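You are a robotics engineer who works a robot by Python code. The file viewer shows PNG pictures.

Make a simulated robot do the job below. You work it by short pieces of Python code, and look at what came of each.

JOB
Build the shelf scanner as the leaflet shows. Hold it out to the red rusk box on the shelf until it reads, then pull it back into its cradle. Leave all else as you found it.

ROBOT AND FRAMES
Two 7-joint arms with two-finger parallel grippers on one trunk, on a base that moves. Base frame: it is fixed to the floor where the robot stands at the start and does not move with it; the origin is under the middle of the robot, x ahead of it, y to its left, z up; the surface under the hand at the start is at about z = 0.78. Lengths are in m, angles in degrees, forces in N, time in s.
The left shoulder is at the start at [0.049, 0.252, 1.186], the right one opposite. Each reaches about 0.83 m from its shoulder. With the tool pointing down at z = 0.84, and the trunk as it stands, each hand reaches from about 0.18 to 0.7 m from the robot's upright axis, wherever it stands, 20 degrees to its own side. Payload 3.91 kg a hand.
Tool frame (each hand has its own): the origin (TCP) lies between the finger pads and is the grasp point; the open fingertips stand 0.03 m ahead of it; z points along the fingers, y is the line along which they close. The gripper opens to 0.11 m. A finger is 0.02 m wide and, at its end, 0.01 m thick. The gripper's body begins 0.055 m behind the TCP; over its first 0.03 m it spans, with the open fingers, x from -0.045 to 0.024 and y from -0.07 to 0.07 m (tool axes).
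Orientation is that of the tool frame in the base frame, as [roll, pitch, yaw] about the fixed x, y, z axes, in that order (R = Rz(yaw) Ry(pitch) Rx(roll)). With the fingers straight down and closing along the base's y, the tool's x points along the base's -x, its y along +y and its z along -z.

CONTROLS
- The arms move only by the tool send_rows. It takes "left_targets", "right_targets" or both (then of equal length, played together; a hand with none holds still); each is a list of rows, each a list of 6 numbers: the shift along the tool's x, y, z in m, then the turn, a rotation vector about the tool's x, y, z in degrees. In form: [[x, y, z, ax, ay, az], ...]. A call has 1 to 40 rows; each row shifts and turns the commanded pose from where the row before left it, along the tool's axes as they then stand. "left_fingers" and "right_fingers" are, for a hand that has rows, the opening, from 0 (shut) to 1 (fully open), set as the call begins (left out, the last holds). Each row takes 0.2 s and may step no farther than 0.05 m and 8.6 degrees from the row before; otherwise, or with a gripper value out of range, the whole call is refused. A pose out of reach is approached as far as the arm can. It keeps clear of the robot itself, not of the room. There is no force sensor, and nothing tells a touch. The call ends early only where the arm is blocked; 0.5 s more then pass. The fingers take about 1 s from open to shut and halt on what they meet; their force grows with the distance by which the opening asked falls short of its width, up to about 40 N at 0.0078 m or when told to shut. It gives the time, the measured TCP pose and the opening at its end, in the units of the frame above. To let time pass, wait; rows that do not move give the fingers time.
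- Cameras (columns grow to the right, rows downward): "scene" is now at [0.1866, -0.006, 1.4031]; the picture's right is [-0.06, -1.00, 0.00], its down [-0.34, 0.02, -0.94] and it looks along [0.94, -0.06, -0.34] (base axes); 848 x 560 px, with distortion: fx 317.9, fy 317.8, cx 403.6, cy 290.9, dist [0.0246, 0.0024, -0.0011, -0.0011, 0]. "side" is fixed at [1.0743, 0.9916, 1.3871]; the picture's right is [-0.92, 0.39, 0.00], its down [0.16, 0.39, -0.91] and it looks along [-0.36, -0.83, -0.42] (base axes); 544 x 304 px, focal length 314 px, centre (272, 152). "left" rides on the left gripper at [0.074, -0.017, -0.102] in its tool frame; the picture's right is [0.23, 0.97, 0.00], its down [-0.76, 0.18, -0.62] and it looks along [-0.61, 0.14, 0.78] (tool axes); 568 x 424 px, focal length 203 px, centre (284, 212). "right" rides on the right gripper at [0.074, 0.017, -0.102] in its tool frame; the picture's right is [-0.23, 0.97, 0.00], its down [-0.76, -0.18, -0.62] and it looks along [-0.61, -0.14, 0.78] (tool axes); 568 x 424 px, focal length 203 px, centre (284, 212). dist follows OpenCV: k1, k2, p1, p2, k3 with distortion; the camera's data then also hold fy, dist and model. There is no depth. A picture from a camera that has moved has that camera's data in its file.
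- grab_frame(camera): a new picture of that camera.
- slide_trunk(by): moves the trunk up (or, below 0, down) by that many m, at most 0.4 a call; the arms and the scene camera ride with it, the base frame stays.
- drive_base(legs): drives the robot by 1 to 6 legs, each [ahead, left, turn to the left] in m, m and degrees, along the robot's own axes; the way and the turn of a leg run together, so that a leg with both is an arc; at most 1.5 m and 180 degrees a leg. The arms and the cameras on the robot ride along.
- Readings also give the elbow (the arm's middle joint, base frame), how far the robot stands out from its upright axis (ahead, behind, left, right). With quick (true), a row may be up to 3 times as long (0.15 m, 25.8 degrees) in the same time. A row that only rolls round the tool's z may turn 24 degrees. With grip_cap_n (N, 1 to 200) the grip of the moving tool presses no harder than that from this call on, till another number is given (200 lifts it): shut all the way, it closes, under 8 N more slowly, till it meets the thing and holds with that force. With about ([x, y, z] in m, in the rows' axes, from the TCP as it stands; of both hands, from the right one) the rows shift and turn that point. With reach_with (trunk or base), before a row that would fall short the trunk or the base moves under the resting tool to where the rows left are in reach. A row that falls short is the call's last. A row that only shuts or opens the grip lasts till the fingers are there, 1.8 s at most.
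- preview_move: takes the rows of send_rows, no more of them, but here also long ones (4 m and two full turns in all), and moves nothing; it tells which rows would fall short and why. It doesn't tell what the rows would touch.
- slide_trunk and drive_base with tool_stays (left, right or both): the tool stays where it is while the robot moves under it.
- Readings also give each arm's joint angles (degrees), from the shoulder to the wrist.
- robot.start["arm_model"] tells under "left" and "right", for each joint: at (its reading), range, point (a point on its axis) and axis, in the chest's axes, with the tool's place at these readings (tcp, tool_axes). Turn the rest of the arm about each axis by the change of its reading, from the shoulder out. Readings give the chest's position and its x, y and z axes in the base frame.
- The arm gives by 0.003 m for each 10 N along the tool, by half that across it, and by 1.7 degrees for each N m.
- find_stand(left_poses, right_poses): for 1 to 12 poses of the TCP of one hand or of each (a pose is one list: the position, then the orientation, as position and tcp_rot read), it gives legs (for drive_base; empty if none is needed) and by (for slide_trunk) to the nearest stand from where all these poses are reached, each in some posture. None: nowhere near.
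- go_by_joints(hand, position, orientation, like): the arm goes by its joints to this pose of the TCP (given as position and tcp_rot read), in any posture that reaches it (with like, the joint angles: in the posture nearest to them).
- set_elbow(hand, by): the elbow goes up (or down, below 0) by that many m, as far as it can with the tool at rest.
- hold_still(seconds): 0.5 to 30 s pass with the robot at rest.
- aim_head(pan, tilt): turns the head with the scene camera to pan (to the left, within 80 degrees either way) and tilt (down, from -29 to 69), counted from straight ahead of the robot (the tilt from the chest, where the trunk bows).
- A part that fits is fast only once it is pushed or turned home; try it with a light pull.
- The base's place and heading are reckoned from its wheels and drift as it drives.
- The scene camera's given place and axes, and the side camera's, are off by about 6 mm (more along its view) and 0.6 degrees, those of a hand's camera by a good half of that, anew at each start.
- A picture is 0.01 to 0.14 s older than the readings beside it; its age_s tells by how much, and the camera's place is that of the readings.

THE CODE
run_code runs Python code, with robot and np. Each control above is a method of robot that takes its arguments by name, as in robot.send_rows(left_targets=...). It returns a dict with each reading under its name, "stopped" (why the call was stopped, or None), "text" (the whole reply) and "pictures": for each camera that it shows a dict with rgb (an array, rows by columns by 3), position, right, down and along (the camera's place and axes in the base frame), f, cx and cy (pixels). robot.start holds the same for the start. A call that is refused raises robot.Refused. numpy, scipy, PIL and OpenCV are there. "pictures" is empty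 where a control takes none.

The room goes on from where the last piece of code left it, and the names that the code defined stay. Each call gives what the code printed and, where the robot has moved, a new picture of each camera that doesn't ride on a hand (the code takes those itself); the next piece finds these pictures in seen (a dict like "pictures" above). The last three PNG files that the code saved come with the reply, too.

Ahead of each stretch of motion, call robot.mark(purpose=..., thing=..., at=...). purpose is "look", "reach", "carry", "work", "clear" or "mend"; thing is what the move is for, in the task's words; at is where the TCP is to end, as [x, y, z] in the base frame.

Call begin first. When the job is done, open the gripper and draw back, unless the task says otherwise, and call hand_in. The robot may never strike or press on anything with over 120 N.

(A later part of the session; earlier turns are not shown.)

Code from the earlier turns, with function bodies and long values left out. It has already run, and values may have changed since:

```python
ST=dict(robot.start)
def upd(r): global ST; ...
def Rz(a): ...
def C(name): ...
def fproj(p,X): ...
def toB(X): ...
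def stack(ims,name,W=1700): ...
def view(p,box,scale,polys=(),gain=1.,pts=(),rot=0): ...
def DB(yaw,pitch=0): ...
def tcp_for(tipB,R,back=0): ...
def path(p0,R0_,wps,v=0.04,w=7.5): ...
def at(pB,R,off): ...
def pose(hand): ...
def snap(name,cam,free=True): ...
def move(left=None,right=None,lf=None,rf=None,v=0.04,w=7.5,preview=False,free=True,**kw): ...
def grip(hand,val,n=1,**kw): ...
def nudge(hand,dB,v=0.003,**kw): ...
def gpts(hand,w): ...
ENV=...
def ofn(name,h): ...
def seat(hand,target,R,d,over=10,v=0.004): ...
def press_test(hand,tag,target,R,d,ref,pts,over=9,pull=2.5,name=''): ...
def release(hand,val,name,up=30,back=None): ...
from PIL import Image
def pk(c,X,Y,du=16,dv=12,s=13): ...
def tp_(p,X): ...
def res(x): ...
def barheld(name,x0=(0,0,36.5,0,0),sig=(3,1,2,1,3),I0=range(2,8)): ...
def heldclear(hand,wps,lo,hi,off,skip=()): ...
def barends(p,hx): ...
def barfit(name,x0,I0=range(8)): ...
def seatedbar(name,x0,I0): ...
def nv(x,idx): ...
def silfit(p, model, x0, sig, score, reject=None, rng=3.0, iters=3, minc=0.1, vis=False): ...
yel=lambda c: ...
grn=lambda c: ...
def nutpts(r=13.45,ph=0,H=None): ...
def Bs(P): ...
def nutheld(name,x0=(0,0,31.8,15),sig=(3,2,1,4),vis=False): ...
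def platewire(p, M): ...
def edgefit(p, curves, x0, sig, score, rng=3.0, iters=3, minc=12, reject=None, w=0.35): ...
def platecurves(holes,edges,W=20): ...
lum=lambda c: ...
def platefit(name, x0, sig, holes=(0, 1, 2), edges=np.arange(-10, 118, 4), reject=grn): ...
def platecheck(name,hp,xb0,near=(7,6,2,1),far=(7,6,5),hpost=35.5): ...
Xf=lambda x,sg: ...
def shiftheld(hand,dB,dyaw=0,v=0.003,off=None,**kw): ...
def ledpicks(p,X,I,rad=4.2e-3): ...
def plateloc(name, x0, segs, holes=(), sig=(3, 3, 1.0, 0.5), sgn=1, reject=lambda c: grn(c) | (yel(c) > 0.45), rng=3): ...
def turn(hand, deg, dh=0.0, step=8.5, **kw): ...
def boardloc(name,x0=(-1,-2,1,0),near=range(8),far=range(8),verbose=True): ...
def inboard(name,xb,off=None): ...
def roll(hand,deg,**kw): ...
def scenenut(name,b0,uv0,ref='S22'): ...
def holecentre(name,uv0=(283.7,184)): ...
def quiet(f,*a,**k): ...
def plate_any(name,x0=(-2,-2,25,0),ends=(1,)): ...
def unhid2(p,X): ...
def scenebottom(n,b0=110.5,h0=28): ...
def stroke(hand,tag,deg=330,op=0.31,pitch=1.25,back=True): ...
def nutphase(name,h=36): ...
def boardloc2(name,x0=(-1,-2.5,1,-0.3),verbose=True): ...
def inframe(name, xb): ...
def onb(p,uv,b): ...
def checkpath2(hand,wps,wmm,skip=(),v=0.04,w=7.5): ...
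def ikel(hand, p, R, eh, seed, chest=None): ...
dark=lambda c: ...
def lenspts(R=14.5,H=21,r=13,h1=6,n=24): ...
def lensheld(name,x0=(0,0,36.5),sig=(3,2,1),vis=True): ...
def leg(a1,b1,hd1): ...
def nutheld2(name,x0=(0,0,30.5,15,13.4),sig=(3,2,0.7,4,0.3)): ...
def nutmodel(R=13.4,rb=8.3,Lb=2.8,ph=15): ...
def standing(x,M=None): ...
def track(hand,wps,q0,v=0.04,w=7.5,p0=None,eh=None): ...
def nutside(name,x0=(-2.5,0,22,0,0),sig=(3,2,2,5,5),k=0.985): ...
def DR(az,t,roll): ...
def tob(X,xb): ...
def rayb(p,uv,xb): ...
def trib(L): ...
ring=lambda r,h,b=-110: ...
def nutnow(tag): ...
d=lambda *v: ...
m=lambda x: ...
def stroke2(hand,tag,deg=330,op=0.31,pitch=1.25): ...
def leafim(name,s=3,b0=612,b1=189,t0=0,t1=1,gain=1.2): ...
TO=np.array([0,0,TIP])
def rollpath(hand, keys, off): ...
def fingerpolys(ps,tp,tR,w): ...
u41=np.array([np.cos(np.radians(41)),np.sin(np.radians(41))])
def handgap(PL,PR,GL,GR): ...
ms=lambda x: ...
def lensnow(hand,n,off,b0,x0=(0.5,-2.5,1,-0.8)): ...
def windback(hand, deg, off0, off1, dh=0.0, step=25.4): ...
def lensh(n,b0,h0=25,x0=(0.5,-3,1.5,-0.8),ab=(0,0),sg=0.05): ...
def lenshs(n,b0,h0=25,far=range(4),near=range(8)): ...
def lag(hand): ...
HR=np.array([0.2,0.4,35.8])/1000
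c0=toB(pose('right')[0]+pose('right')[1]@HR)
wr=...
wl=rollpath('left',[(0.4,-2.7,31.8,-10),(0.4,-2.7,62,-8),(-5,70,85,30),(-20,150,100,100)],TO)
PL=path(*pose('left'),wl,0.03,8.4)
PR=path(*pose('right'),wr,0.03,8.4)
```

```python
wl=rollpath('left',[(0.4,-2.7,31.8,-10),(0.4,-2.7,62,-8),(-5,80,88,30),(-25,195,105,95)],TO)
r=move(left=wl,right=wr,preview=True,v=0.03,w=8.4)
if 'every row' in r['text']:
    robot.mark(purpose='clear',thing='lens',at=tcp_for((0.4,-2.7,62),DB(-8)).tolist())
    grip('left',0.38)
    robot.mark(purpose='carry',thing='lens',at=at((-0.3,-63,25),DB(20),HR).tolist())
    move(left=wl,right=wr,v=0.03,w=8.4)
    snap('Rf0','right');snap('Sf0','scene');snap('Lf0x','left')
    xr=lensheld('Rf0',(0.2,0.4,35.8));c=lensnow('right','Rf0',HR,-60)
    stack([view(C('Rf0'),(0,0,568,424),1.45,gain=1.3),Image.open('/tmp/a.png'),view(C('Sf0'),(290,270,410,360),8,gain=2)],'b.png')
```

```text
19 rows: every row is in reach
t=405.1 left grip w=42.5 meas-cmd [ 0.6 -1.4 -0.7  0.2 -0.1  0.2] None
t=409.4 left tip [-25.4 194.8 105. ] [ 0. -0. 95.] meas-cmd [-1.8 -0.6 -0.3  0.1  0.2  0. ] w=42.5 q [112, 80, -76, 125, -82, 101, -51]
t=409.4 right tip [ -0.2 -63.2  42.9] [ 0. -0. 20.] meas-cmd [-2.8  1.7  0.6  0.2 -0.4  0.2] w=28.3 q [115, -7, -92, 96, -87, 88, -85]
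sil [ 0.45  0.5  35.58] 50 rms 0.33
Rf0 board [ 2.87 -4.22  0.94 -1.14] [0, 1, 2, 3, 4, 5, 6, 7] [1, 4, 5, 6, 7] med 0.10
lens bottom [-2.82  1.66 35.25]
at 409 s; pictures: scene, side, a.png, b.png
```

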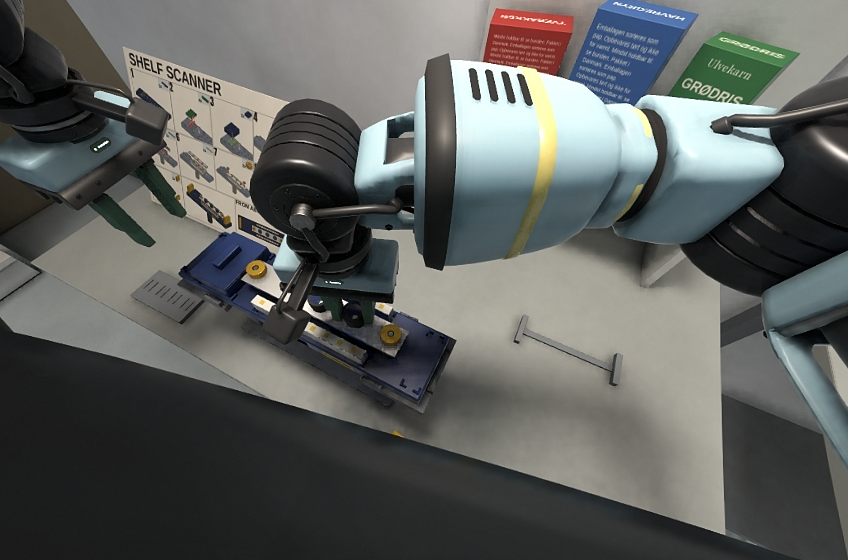

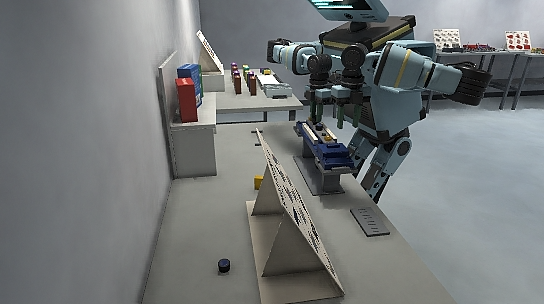

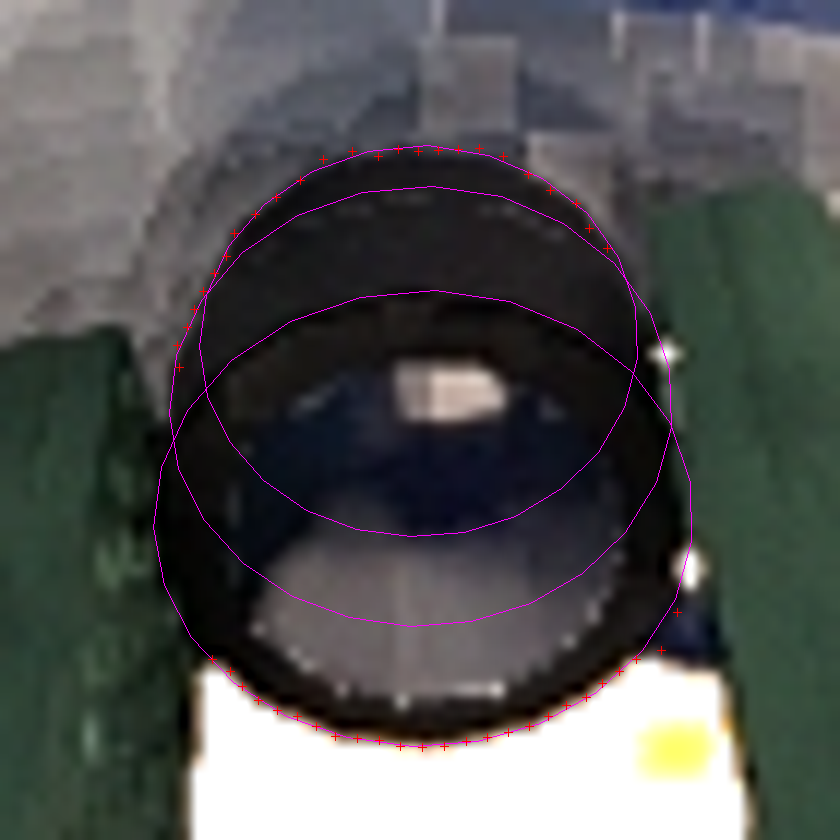

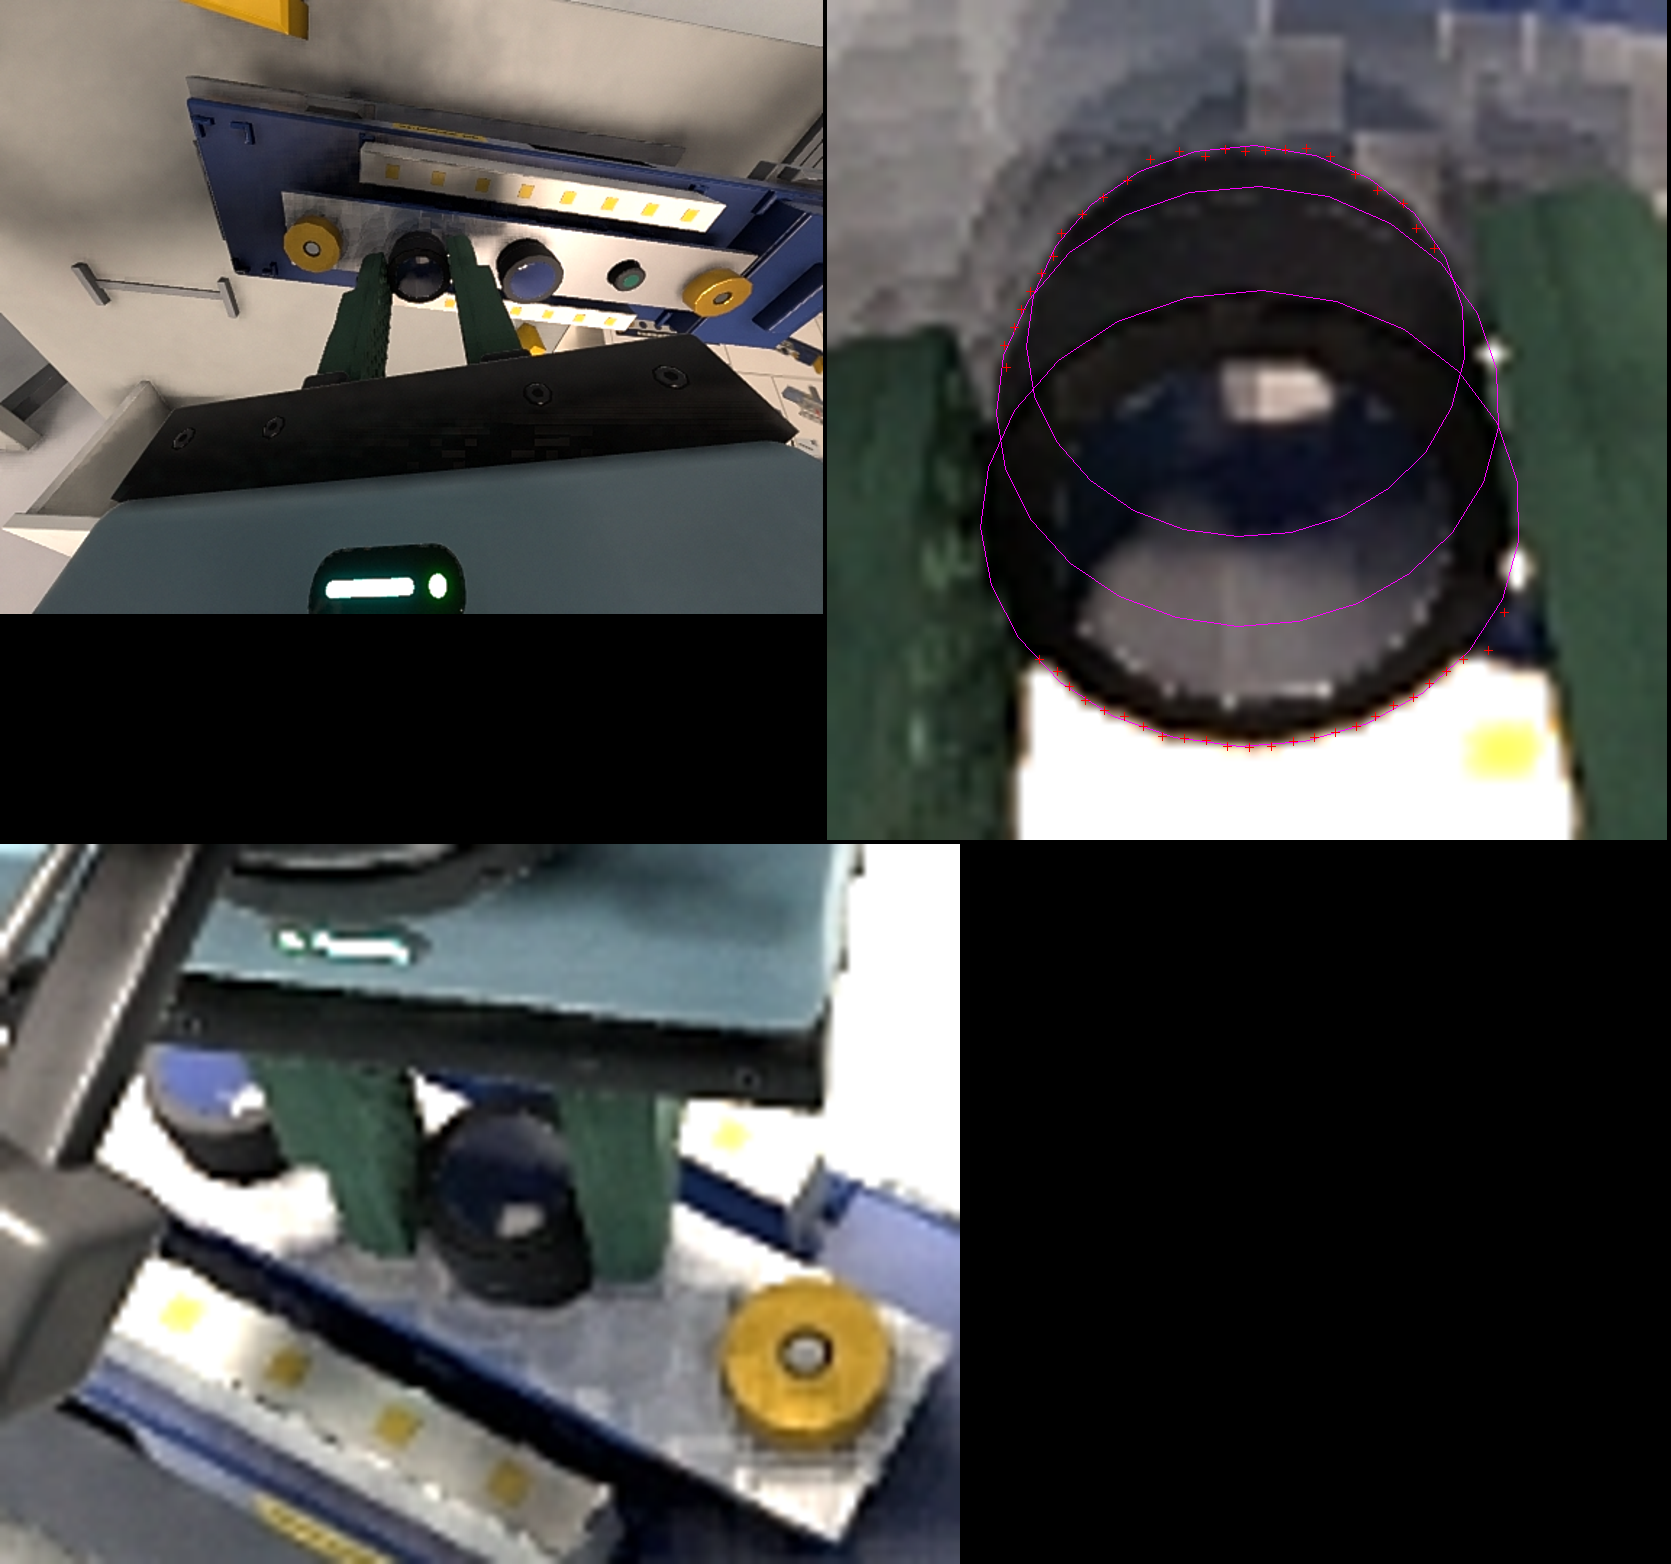

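```python
HELD=HR
shiftheld('right',(2.0,-1.3,-3.5),30,v=0.002)
snap('Rf1','right');c=lensnow('right','Rf1',HR,-60,(1.5,-3.5,1,-1))
p=C('Rf1');xb=boardloc2('Rf1',(1.5,-3.5,1,-1),verbose=False)
pl=[fproj(p,Bs(ring(r,h,b)@Rz(xb[3]).T+xb[:3])) for r,h,b in((8,29,60),(14.5,42,0),(13.2,36,110),(13.2,36,-110))]
view(p,(100,60,568,280),3.6,polys=pl,gain=1.5).save('a.png')
```

```text
t=410.5 right tip [  1.8 -64.3  39.4] [ 0. -0. 50.] meas-cmd [-0.9  0.9  0.6  0.1  0.1  0.2] w=28.3 q [114, -7, -91, 96, -88, 88, -116]
Rf1 board [ 1.42 -4.1   1.41 -1.04] [0, 1, 2, 3, 4, 5, 6, 7] [2, 3] med 0.06
lens bottom [ 0.82  0.15 31.35]
at 410 s; pictures: scene, side, a.png
```

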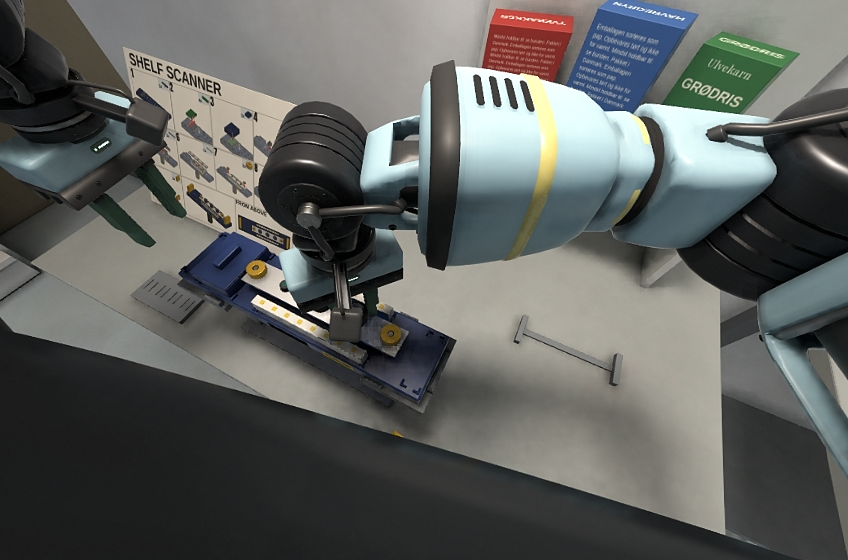

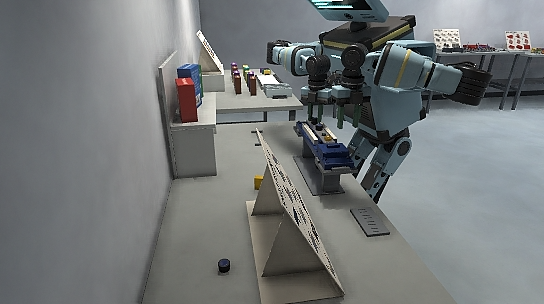

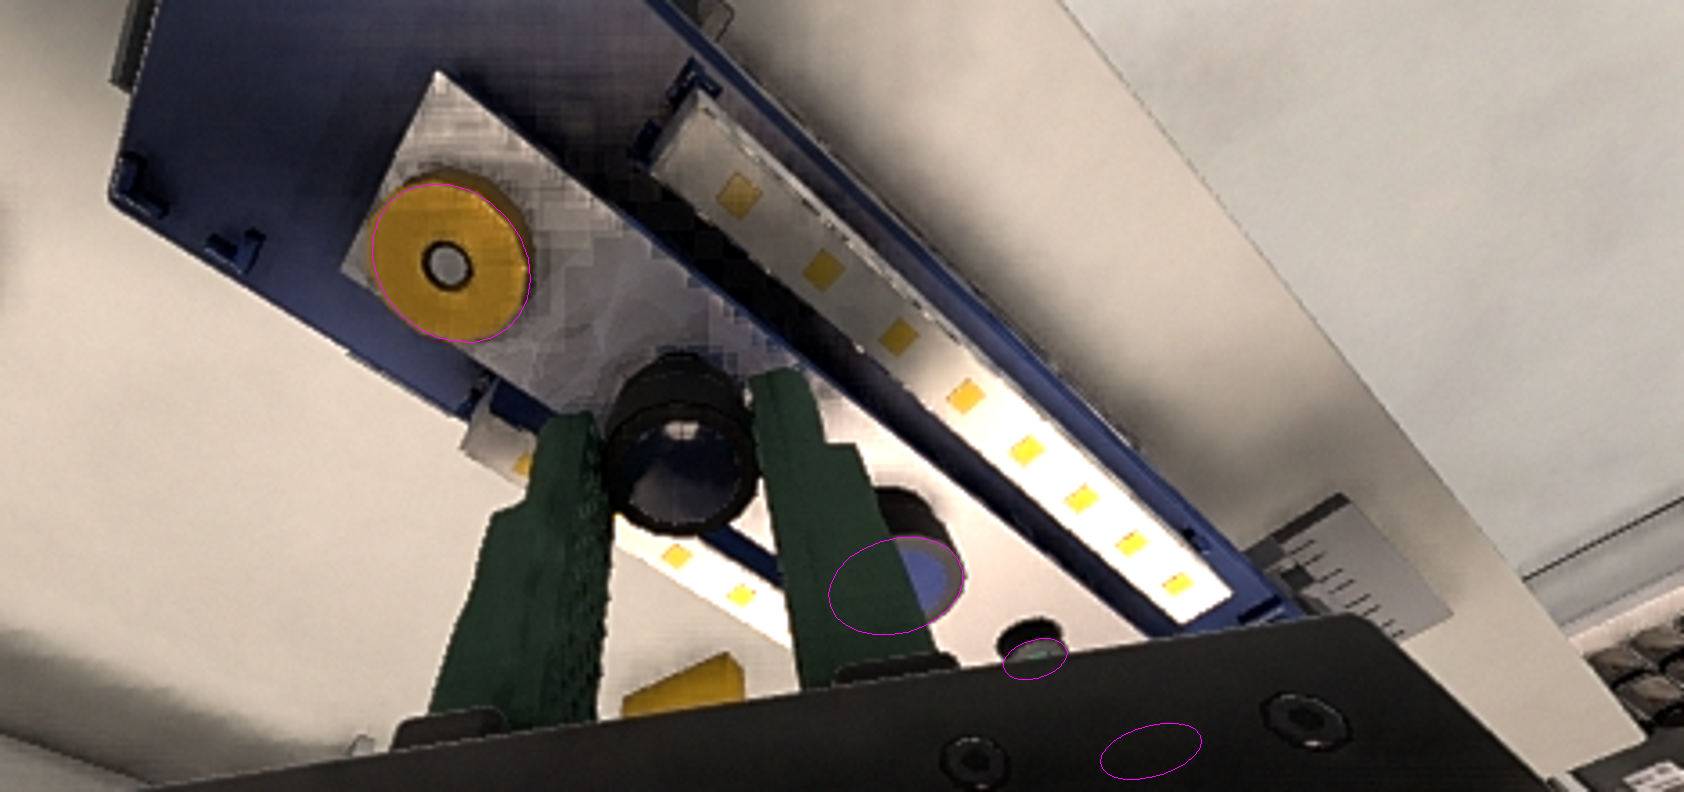

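```python
p0,R0=pose('right')
move(right=[(p0+d(-1.0,-0.1,-1.2),R0,0.002),(p0+d(-1.0,-0.1,-8.5),R0,0.002)],free=False)
snap('Rf2','right',False);c=lensnow('right','Rf2',HR,-60,(1.5,-3.5,1,-1));xr=lensheld('Rf2',(0.2,0.4,35.8),(3,2,0.3),vis=False)
stack([view(C(n),(245,145,335,225),8,gain=2.5) for n in('Rf1','Rf2')],'a.png')
```

```text
t=411.8 right tip [  0.8 -64.4  30.9] [ 0. -0. 50.] meas-cmd [-2.9  0.1  4.9  0.1  0.1  0.1] w=28.3 q [114, -7, -92, 96, -88, 88, -115]
Rf2 board [-0.16 -3.37  2.06 -0.91] [0, 1, 2, 3, 4, 5, 6] [2, 3] med 0.08
lens bottom [-1.44 -0.78 26.94]
sil [ 0.37  0.44 35.7 ] 46 rms 0.62
at 412 s; pictures: scene, side, a.png
```

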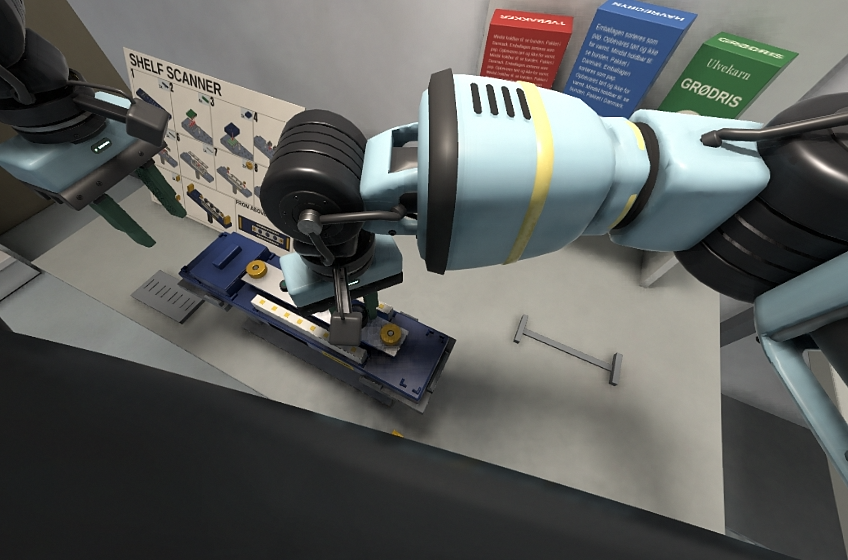

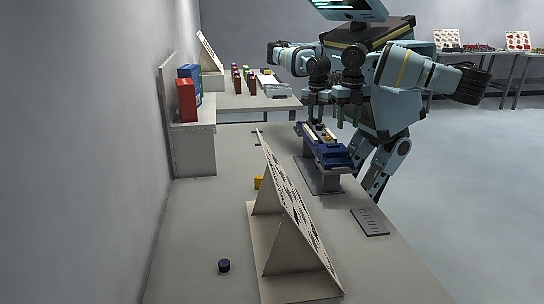

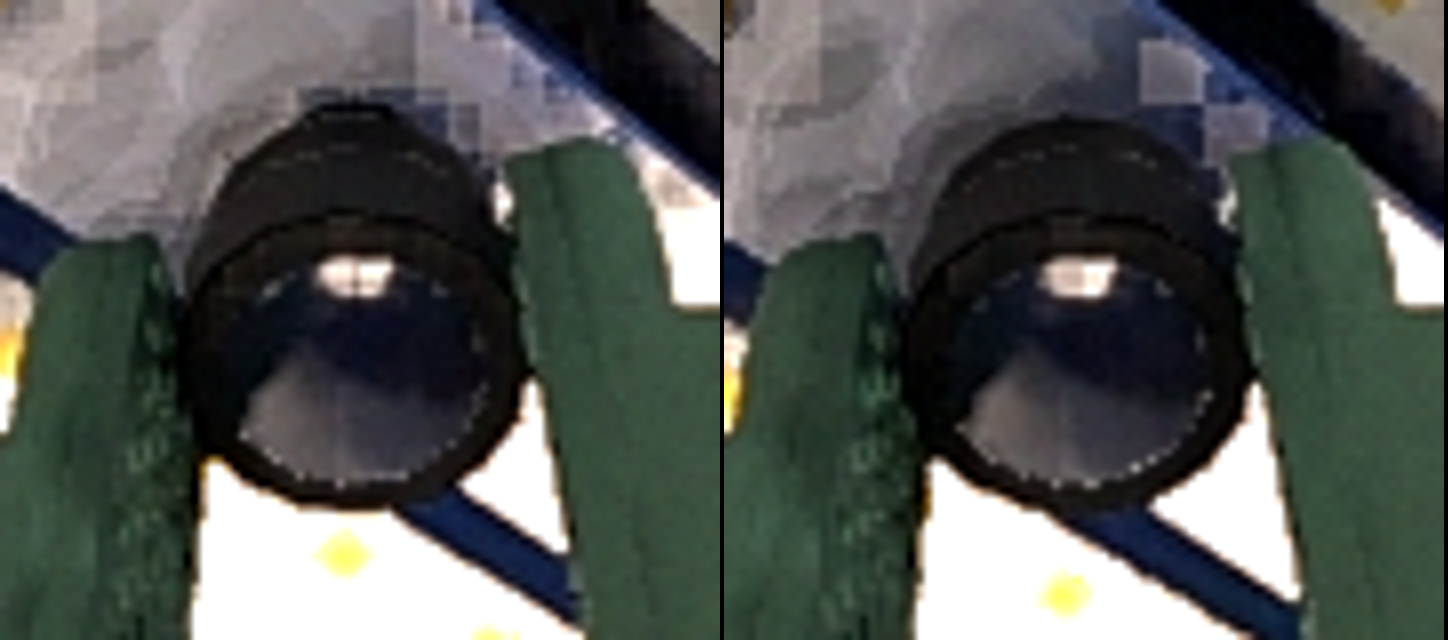

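```python
nudge('right',(1.5,0.8,2.0),0.0015,free=False)
snap('Rf3','right',False);c=lensnow('right','Rf3',HR,-60,(1.5,-3.5,1,-1))
```

```text
t=412.5 right tip [  2.3 -63.6  32.9] [ 0. -0. 50.] meas-cmd [-3.2 -0.4  2.5  0.   0.2  0.2] w=28.3 q [114, -7, -92, 96, -88, 88, -115]
Rf3 board [ 0.67 -3.18  1.75 -0.75] [0, 1, 2, 3, 4, 5, 6] [2, 3] med 0.08
lens bottom [-1.36 -0.72 26.85]
at 413 s; pictures: scene, side
```

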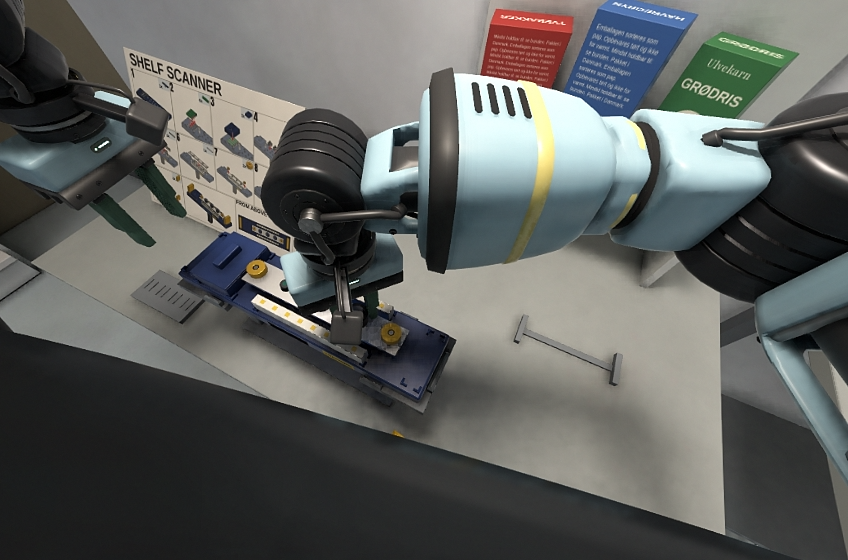

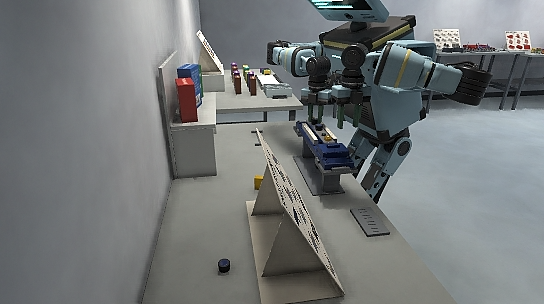

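```python
snap('Sf3','scene')
for n in('Se16','Sf0','Sf3'):
    ps=C(n);print(n,np.round(toB(ps['position']),1),np.round(holecentre(n,(390.5,334.5)),2),[np.round(np.mean(np.argwhere(yel(ps['rgb'][258:282,244:268].astype(float))>0.45),0),2)])
stack([view(C(n),(160,220,470,420),2.7,gain=1.4) for n in('Sf0','Sf3')],'a.png')
print(np.round(ST['chest position'],4),ST['robot x, y, heading'])
```

```text
numpy/_core/fromnumeric.py:3860: RuntimeWarning: Mean of empty slice.
  return _methods._mean(a, axis=axis, dtype=dtype,
numpy/_core/_methods.py:136: RuntimeWarning: invalid value encountered in divide
  ret = um.true_divide(
Se16 [-143.6 -200.1  409.1] [390.65 337.49] [array([nan, nan])]
Sf0 [-144.1 -200.2  409.8] [390.62 334.18] [array([10.93, 12.23])]
Sf3 [-144.8 -200.6  409.8] [389.2  336.14] [array([10.49, 12.64])]
[ 0.1425 -0.1599  1.1896] [0.1104, -0.1548, -1.4]
at 413 s; pictures: a.png
```

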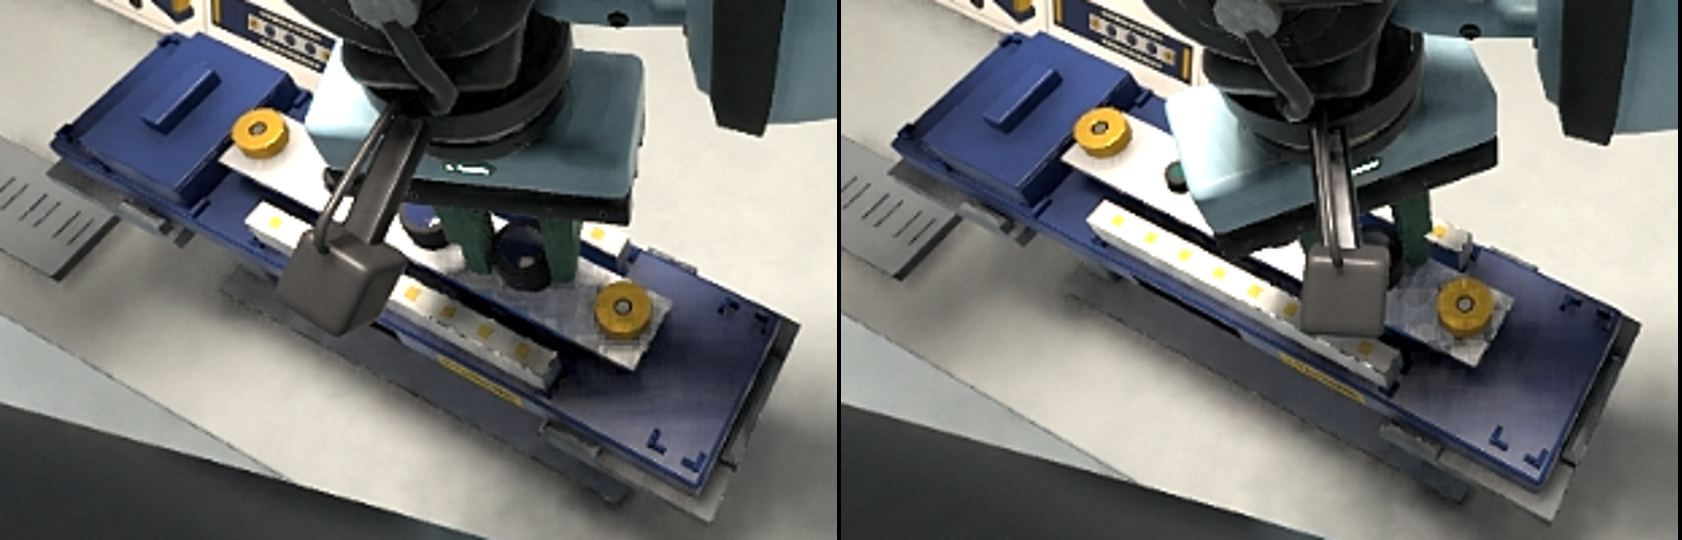

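```python
HELD=HR=np.array([-0.7,0.2,37.4])/1000
robot.mark(purpose='work',thing='lens',at=(pose('right')[0]+d(-2.2,-0.2,-0.7)).tolist())
nudge('right',(-2.2,-0.2,-0.7),0.003,free=False)
turn('right',-280,-0.8,step=25.4,quick=True);snap('Rf4','right',False);c=lensnow('right','Rf4',HR,-60,(1.5,-3.5,1,-1))
lensh('Rf3',-60);lensh('Rf4',-60)
```

```text
t=413.0 right tip [  0.1 -63.8  32.2] [ 0. -0. 50.] meas-cmd [-1.1 -0.1  3.4 -0.1  0.   0. ] w=28.3 q [114, -7, -92, 96, -88, 88, -115]
t=415.9 right tip [  1.  -63.5  31.4] [  0.  -0. 130.] meas-cmd [-0.7  0.   3.5  0.  -0.   0.2] w=28.3 q [119, -7, -96, 96, -84, 82, 164]
Rf4 board [ 0.74 -2.94  2.32 -0.87] [0, 2, 3, 4] [0, 1, 2, 3, 4, 5, 6, 7] med 0.07
lens bottom [-0.09 -0.15 24.18]
sil [-0.26 -0.02 24.96] 45 rms 0.5
sil [ 0.01 -0.04 24.27] 30 rms 0.43
at 416 s; pictures: scene, side
```

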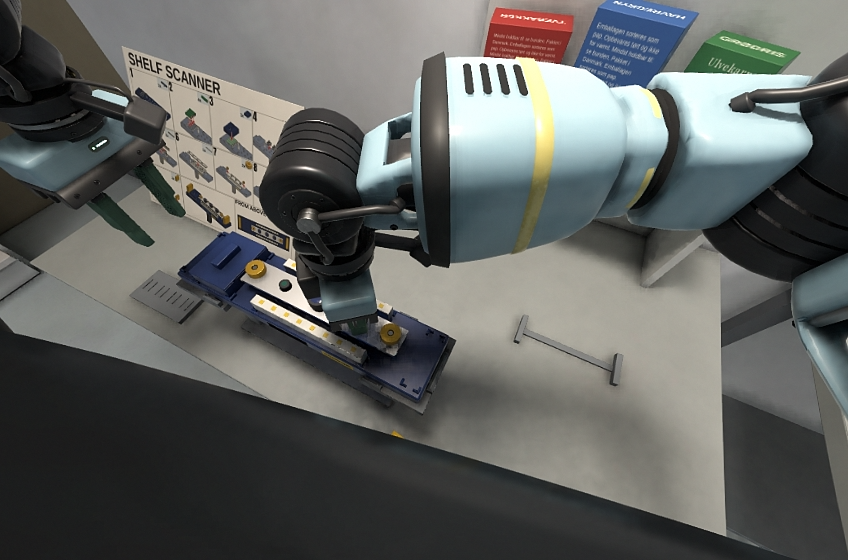

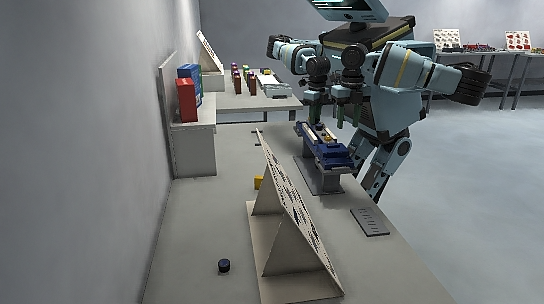

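```python
nudge('right',(0,0,3.2),0.004,free=False)
grip('right',0.33);HELD=np.array([0,0,0.0372]);windback('right',325,HR,HELD);snap('Rf5','right',False);lensheld('Rf5',(0,0,37.2),(3,2,0.3),vis=False)
stroke2('right','Rf6',325,0.33,1.0);lensh('Rf6a',-60,23.5)
stroke2('right','Rf7',325,0.33,1.0);lensh('Rf7a',-60,22.5)
stack([view(C(n),(245,145,335,225),6,gain=2.5) for n in('Rf5','Rf6b','Rf7b')],'a.png')
```

```text
t=416.3 right tip [  1.  -63.5  34.6] [  0.  -0. 130.] meas-cmd [-0.7  0.1  0.2  0.  -0.   0.1] w=28.3 q [119, -7, -96, 96, -84, 82, 164]
t=416.9 right grip w=36.5 meas-cmd [-1.3  1.5  0.1 -0.  -0.   0.2] None
t=420.0 right tip [  0.4 -63.1  34.4] [ 0. -0. 95.] meas-cmd [-1.3 -0.8 -1.6  0.1  0.   0.4] w=36.5 q [113, -7, -91, 96, -89, 89, -160]
sil [ 0.75 -0.18 34.37] 59 rms 0.38
t=420.5 right grip w=28.3 meas-cmd [-1.2 -0.6 -1.2  0.2 -0.   0. ] None
t=423.6 right tip [  0.4 -63.1  33.5] [  0.  -0. 130.] meas-cmd [ 0.2 -0.  -1.2  0.2  0.1 -0.1] w=28.3 q [119, -7, -97, 96, -84, 82, 164]
t=424.1 right grip w=36.5 meas-cmd [ 0.2 -0.1 -1.2  0.1  0.  -0.1] None
t=427.4 right tip [  0.4 -63.1  33.5] [ 0. -0. 95.] meas-cmd [-0.7  0.9 -0.9 -0.1 -0.   0.3] w=36.5 q [113, -7, -91, 96, -89, 89, -161]
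sil [ 0.02 -0.04 23.41] 31 rms 0.42
t=427.9 right grip w=28.4 meas-cmd [-0.8  0.9 -0.9 -0.1  0.   0.4] None
t=431.0 right tip [  0.4 -63.1  32.6] [  0.  -0. 130.] meas-cmd [-1.2  1.2 -1.4  0.1 -0.1 -0.2] w=28.4 q [119, -7, -96, 96, -84, 82, 165]
t=431.5 right grip w=36.4 meas-cmd [-0.8 -0.8 -3.7  0.1 -0.1  0.2] None
t=434.6 right tip [  0.4 -63.1  32.6] [ 0. -0. 95.] meas-cmd [-0.5  1.3 -0.9 -0.1 -0.1  0.2] w=36.4 q [113, -7, -91, 96, -89, 89, -160]
sil [ 0.01 -0.09 22.48] 32 rms 0.53
at 435 s; pictures: scene, side, a.png
```

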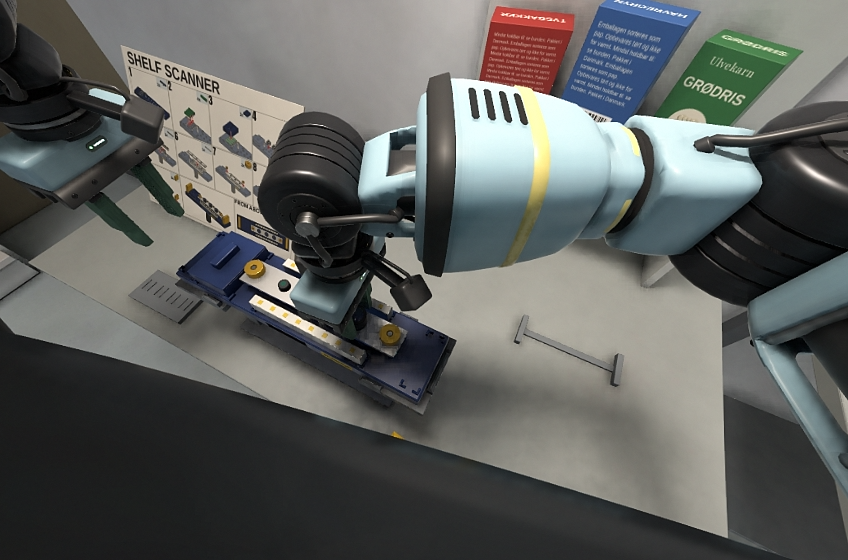

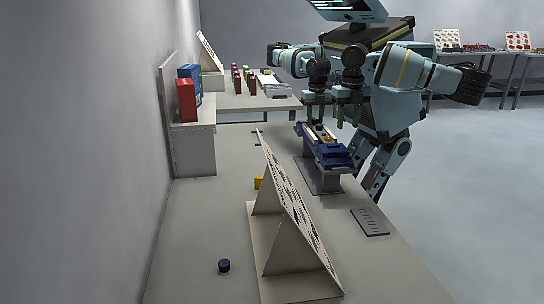

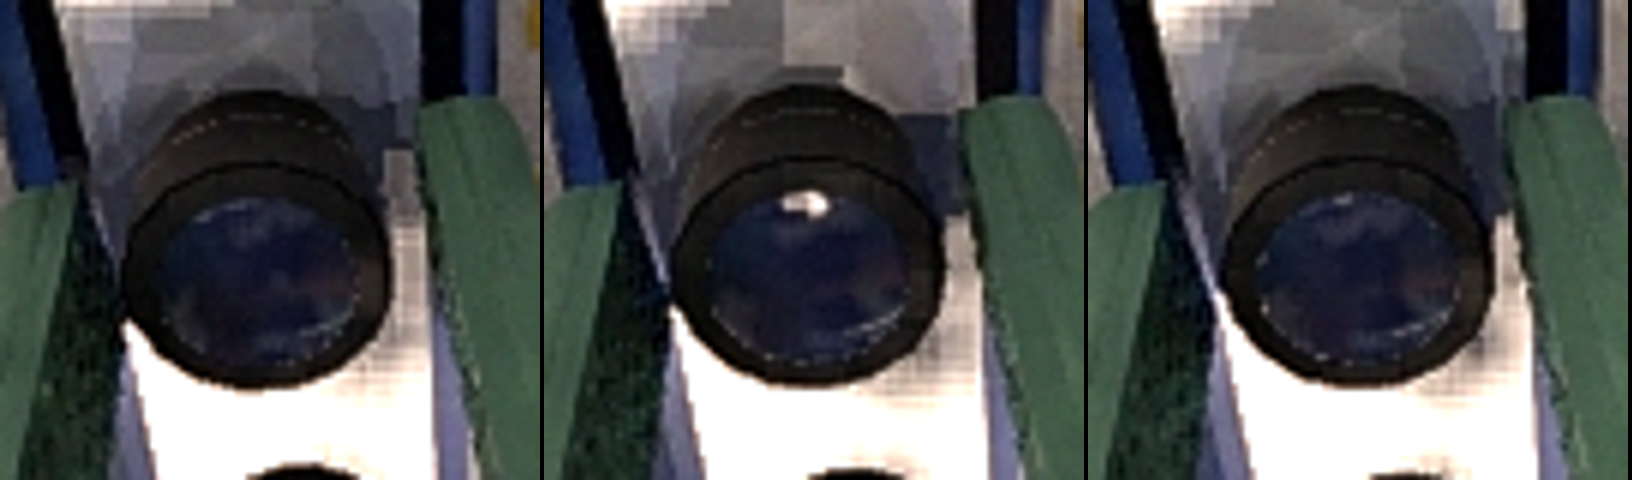

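```python
grip('right',0.0)
turn('right',-205,-0.55,step=23,quick=True);snap('Rf8','right',False)
turn('right',-75,-0.15);snap('Rf9','right',False)
stack([view(C(n),(250,145,330,220),10,gain=2.5) for n in('Rf8','Rf9')],'a.png')
```

```text
t=435.1 right grip w=28.3 meas-cmd [-0.8  1.6 -0.4 -0.1 -0.1  0.2] None
t=437.5 right tip [  0.4 -63.1  32.1] [   0.   -0. -110.] meas-cmd [-0.4  0.5 -1.  -0.   0.1  0.1] w=28.3 q [116, -7, -94, 96, -87, 86, 45]
t=439.6 right tip [  0.4 -63.1  31.9] [  0.  -0. 175.] meas-cmd [-1.   0.6 -1.1  0.1  0.1  1.1] w=28.3 q [117, -7, -94, 96, -86, 84, 119]
at 440 s; pictures: scene, side, a.png
```

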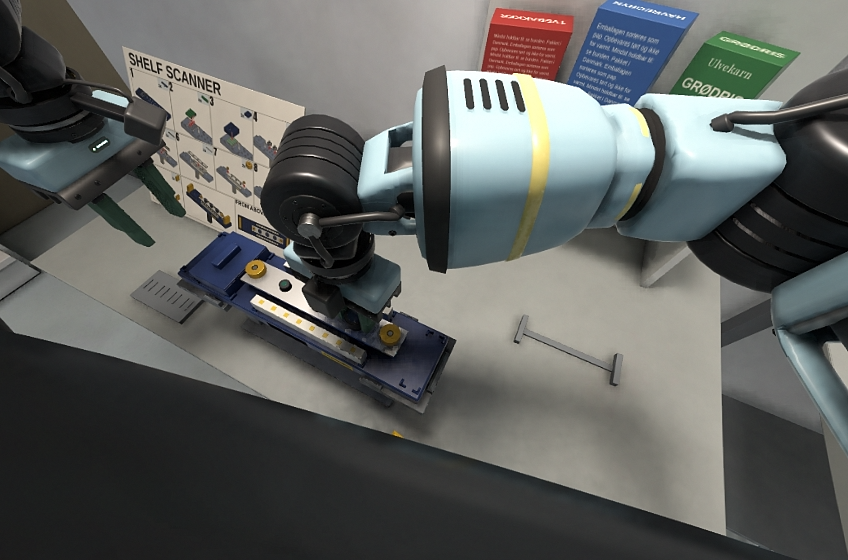

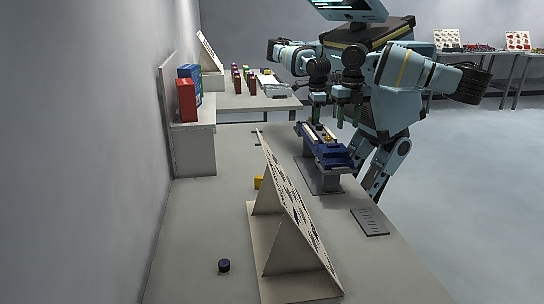

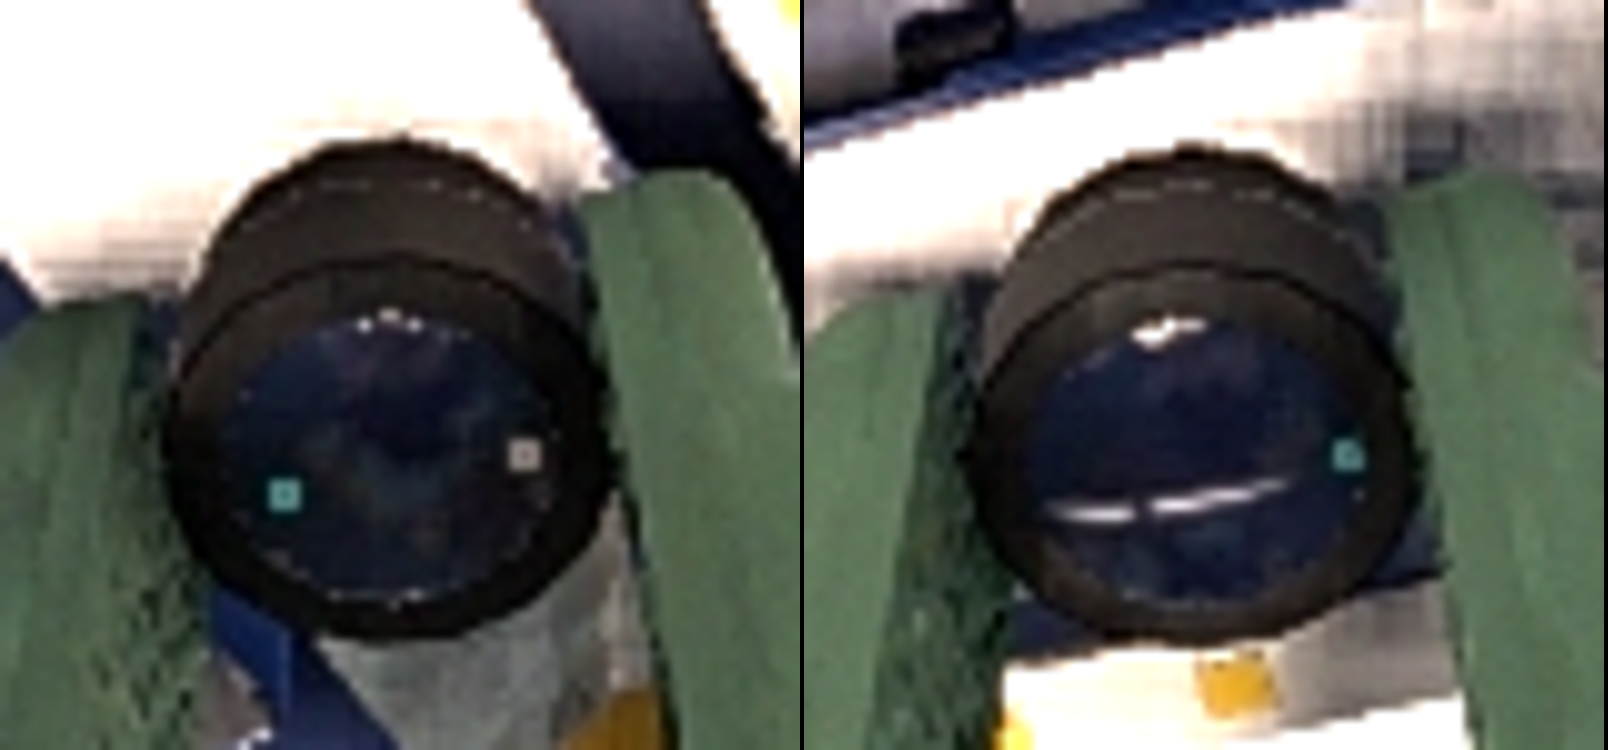

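```python
wr=rollpath('right',[(0.4,-63.1,31.9,175),(0.4,-63.1,64,178),(25,-200,95,230),(70,-400,105,300)],TO)
checkpath2('right',wr,42,skip=('m-60',),v=0.035,w=8.4)
r=move(right=wr,preview=True,v=0.035,w=8.4)
if 'every row' in r['text']:
    robot.mark(purpose='clear',thing='lens',at=wr[-1][0].tolist())
    grip('right',0.38)
    move(right=wr,v=0.035,w=8.4)
    snap('Sg0','scene')
    robot.mark(purpose='look',thing='lens',at=wr[-1][0].tolist())
    r=upd(robot.aim_head(pan=72,tilt=38));snap('Sg1','scene')
    Image.fromarray(C('Sg1')['rgb']).resize((1696,1120),Image.BICUBIC).save('a.png')
    view(C('Sg0'),(160,210,470,420),5.4,gain=1.2).save('b.png')
```

```text
least room 21.0 nutR tip row 0 of 17 [20, 30, 35, 39, 43, 49, 59, 75, 93, 99, 99, 99, 99, 99, 99, 99, 99]
17 rows: every row is in reach
t=440.1 right grip w=42.5 meas-cmd [ 0.1  0.8 -2.  -0.   0.1 -0. ] None
t=444.1 right tip [  70. -400.  105.] [  0.  -0. -60.] meas-cmd [ 0.2  0.8 -0.3  0.1 -0.1  0.5] w=42.5 q [116, 57, -78, 136, -78, 99, -28]
at 446 s; pictures: scene, side, a.png, b.png
```

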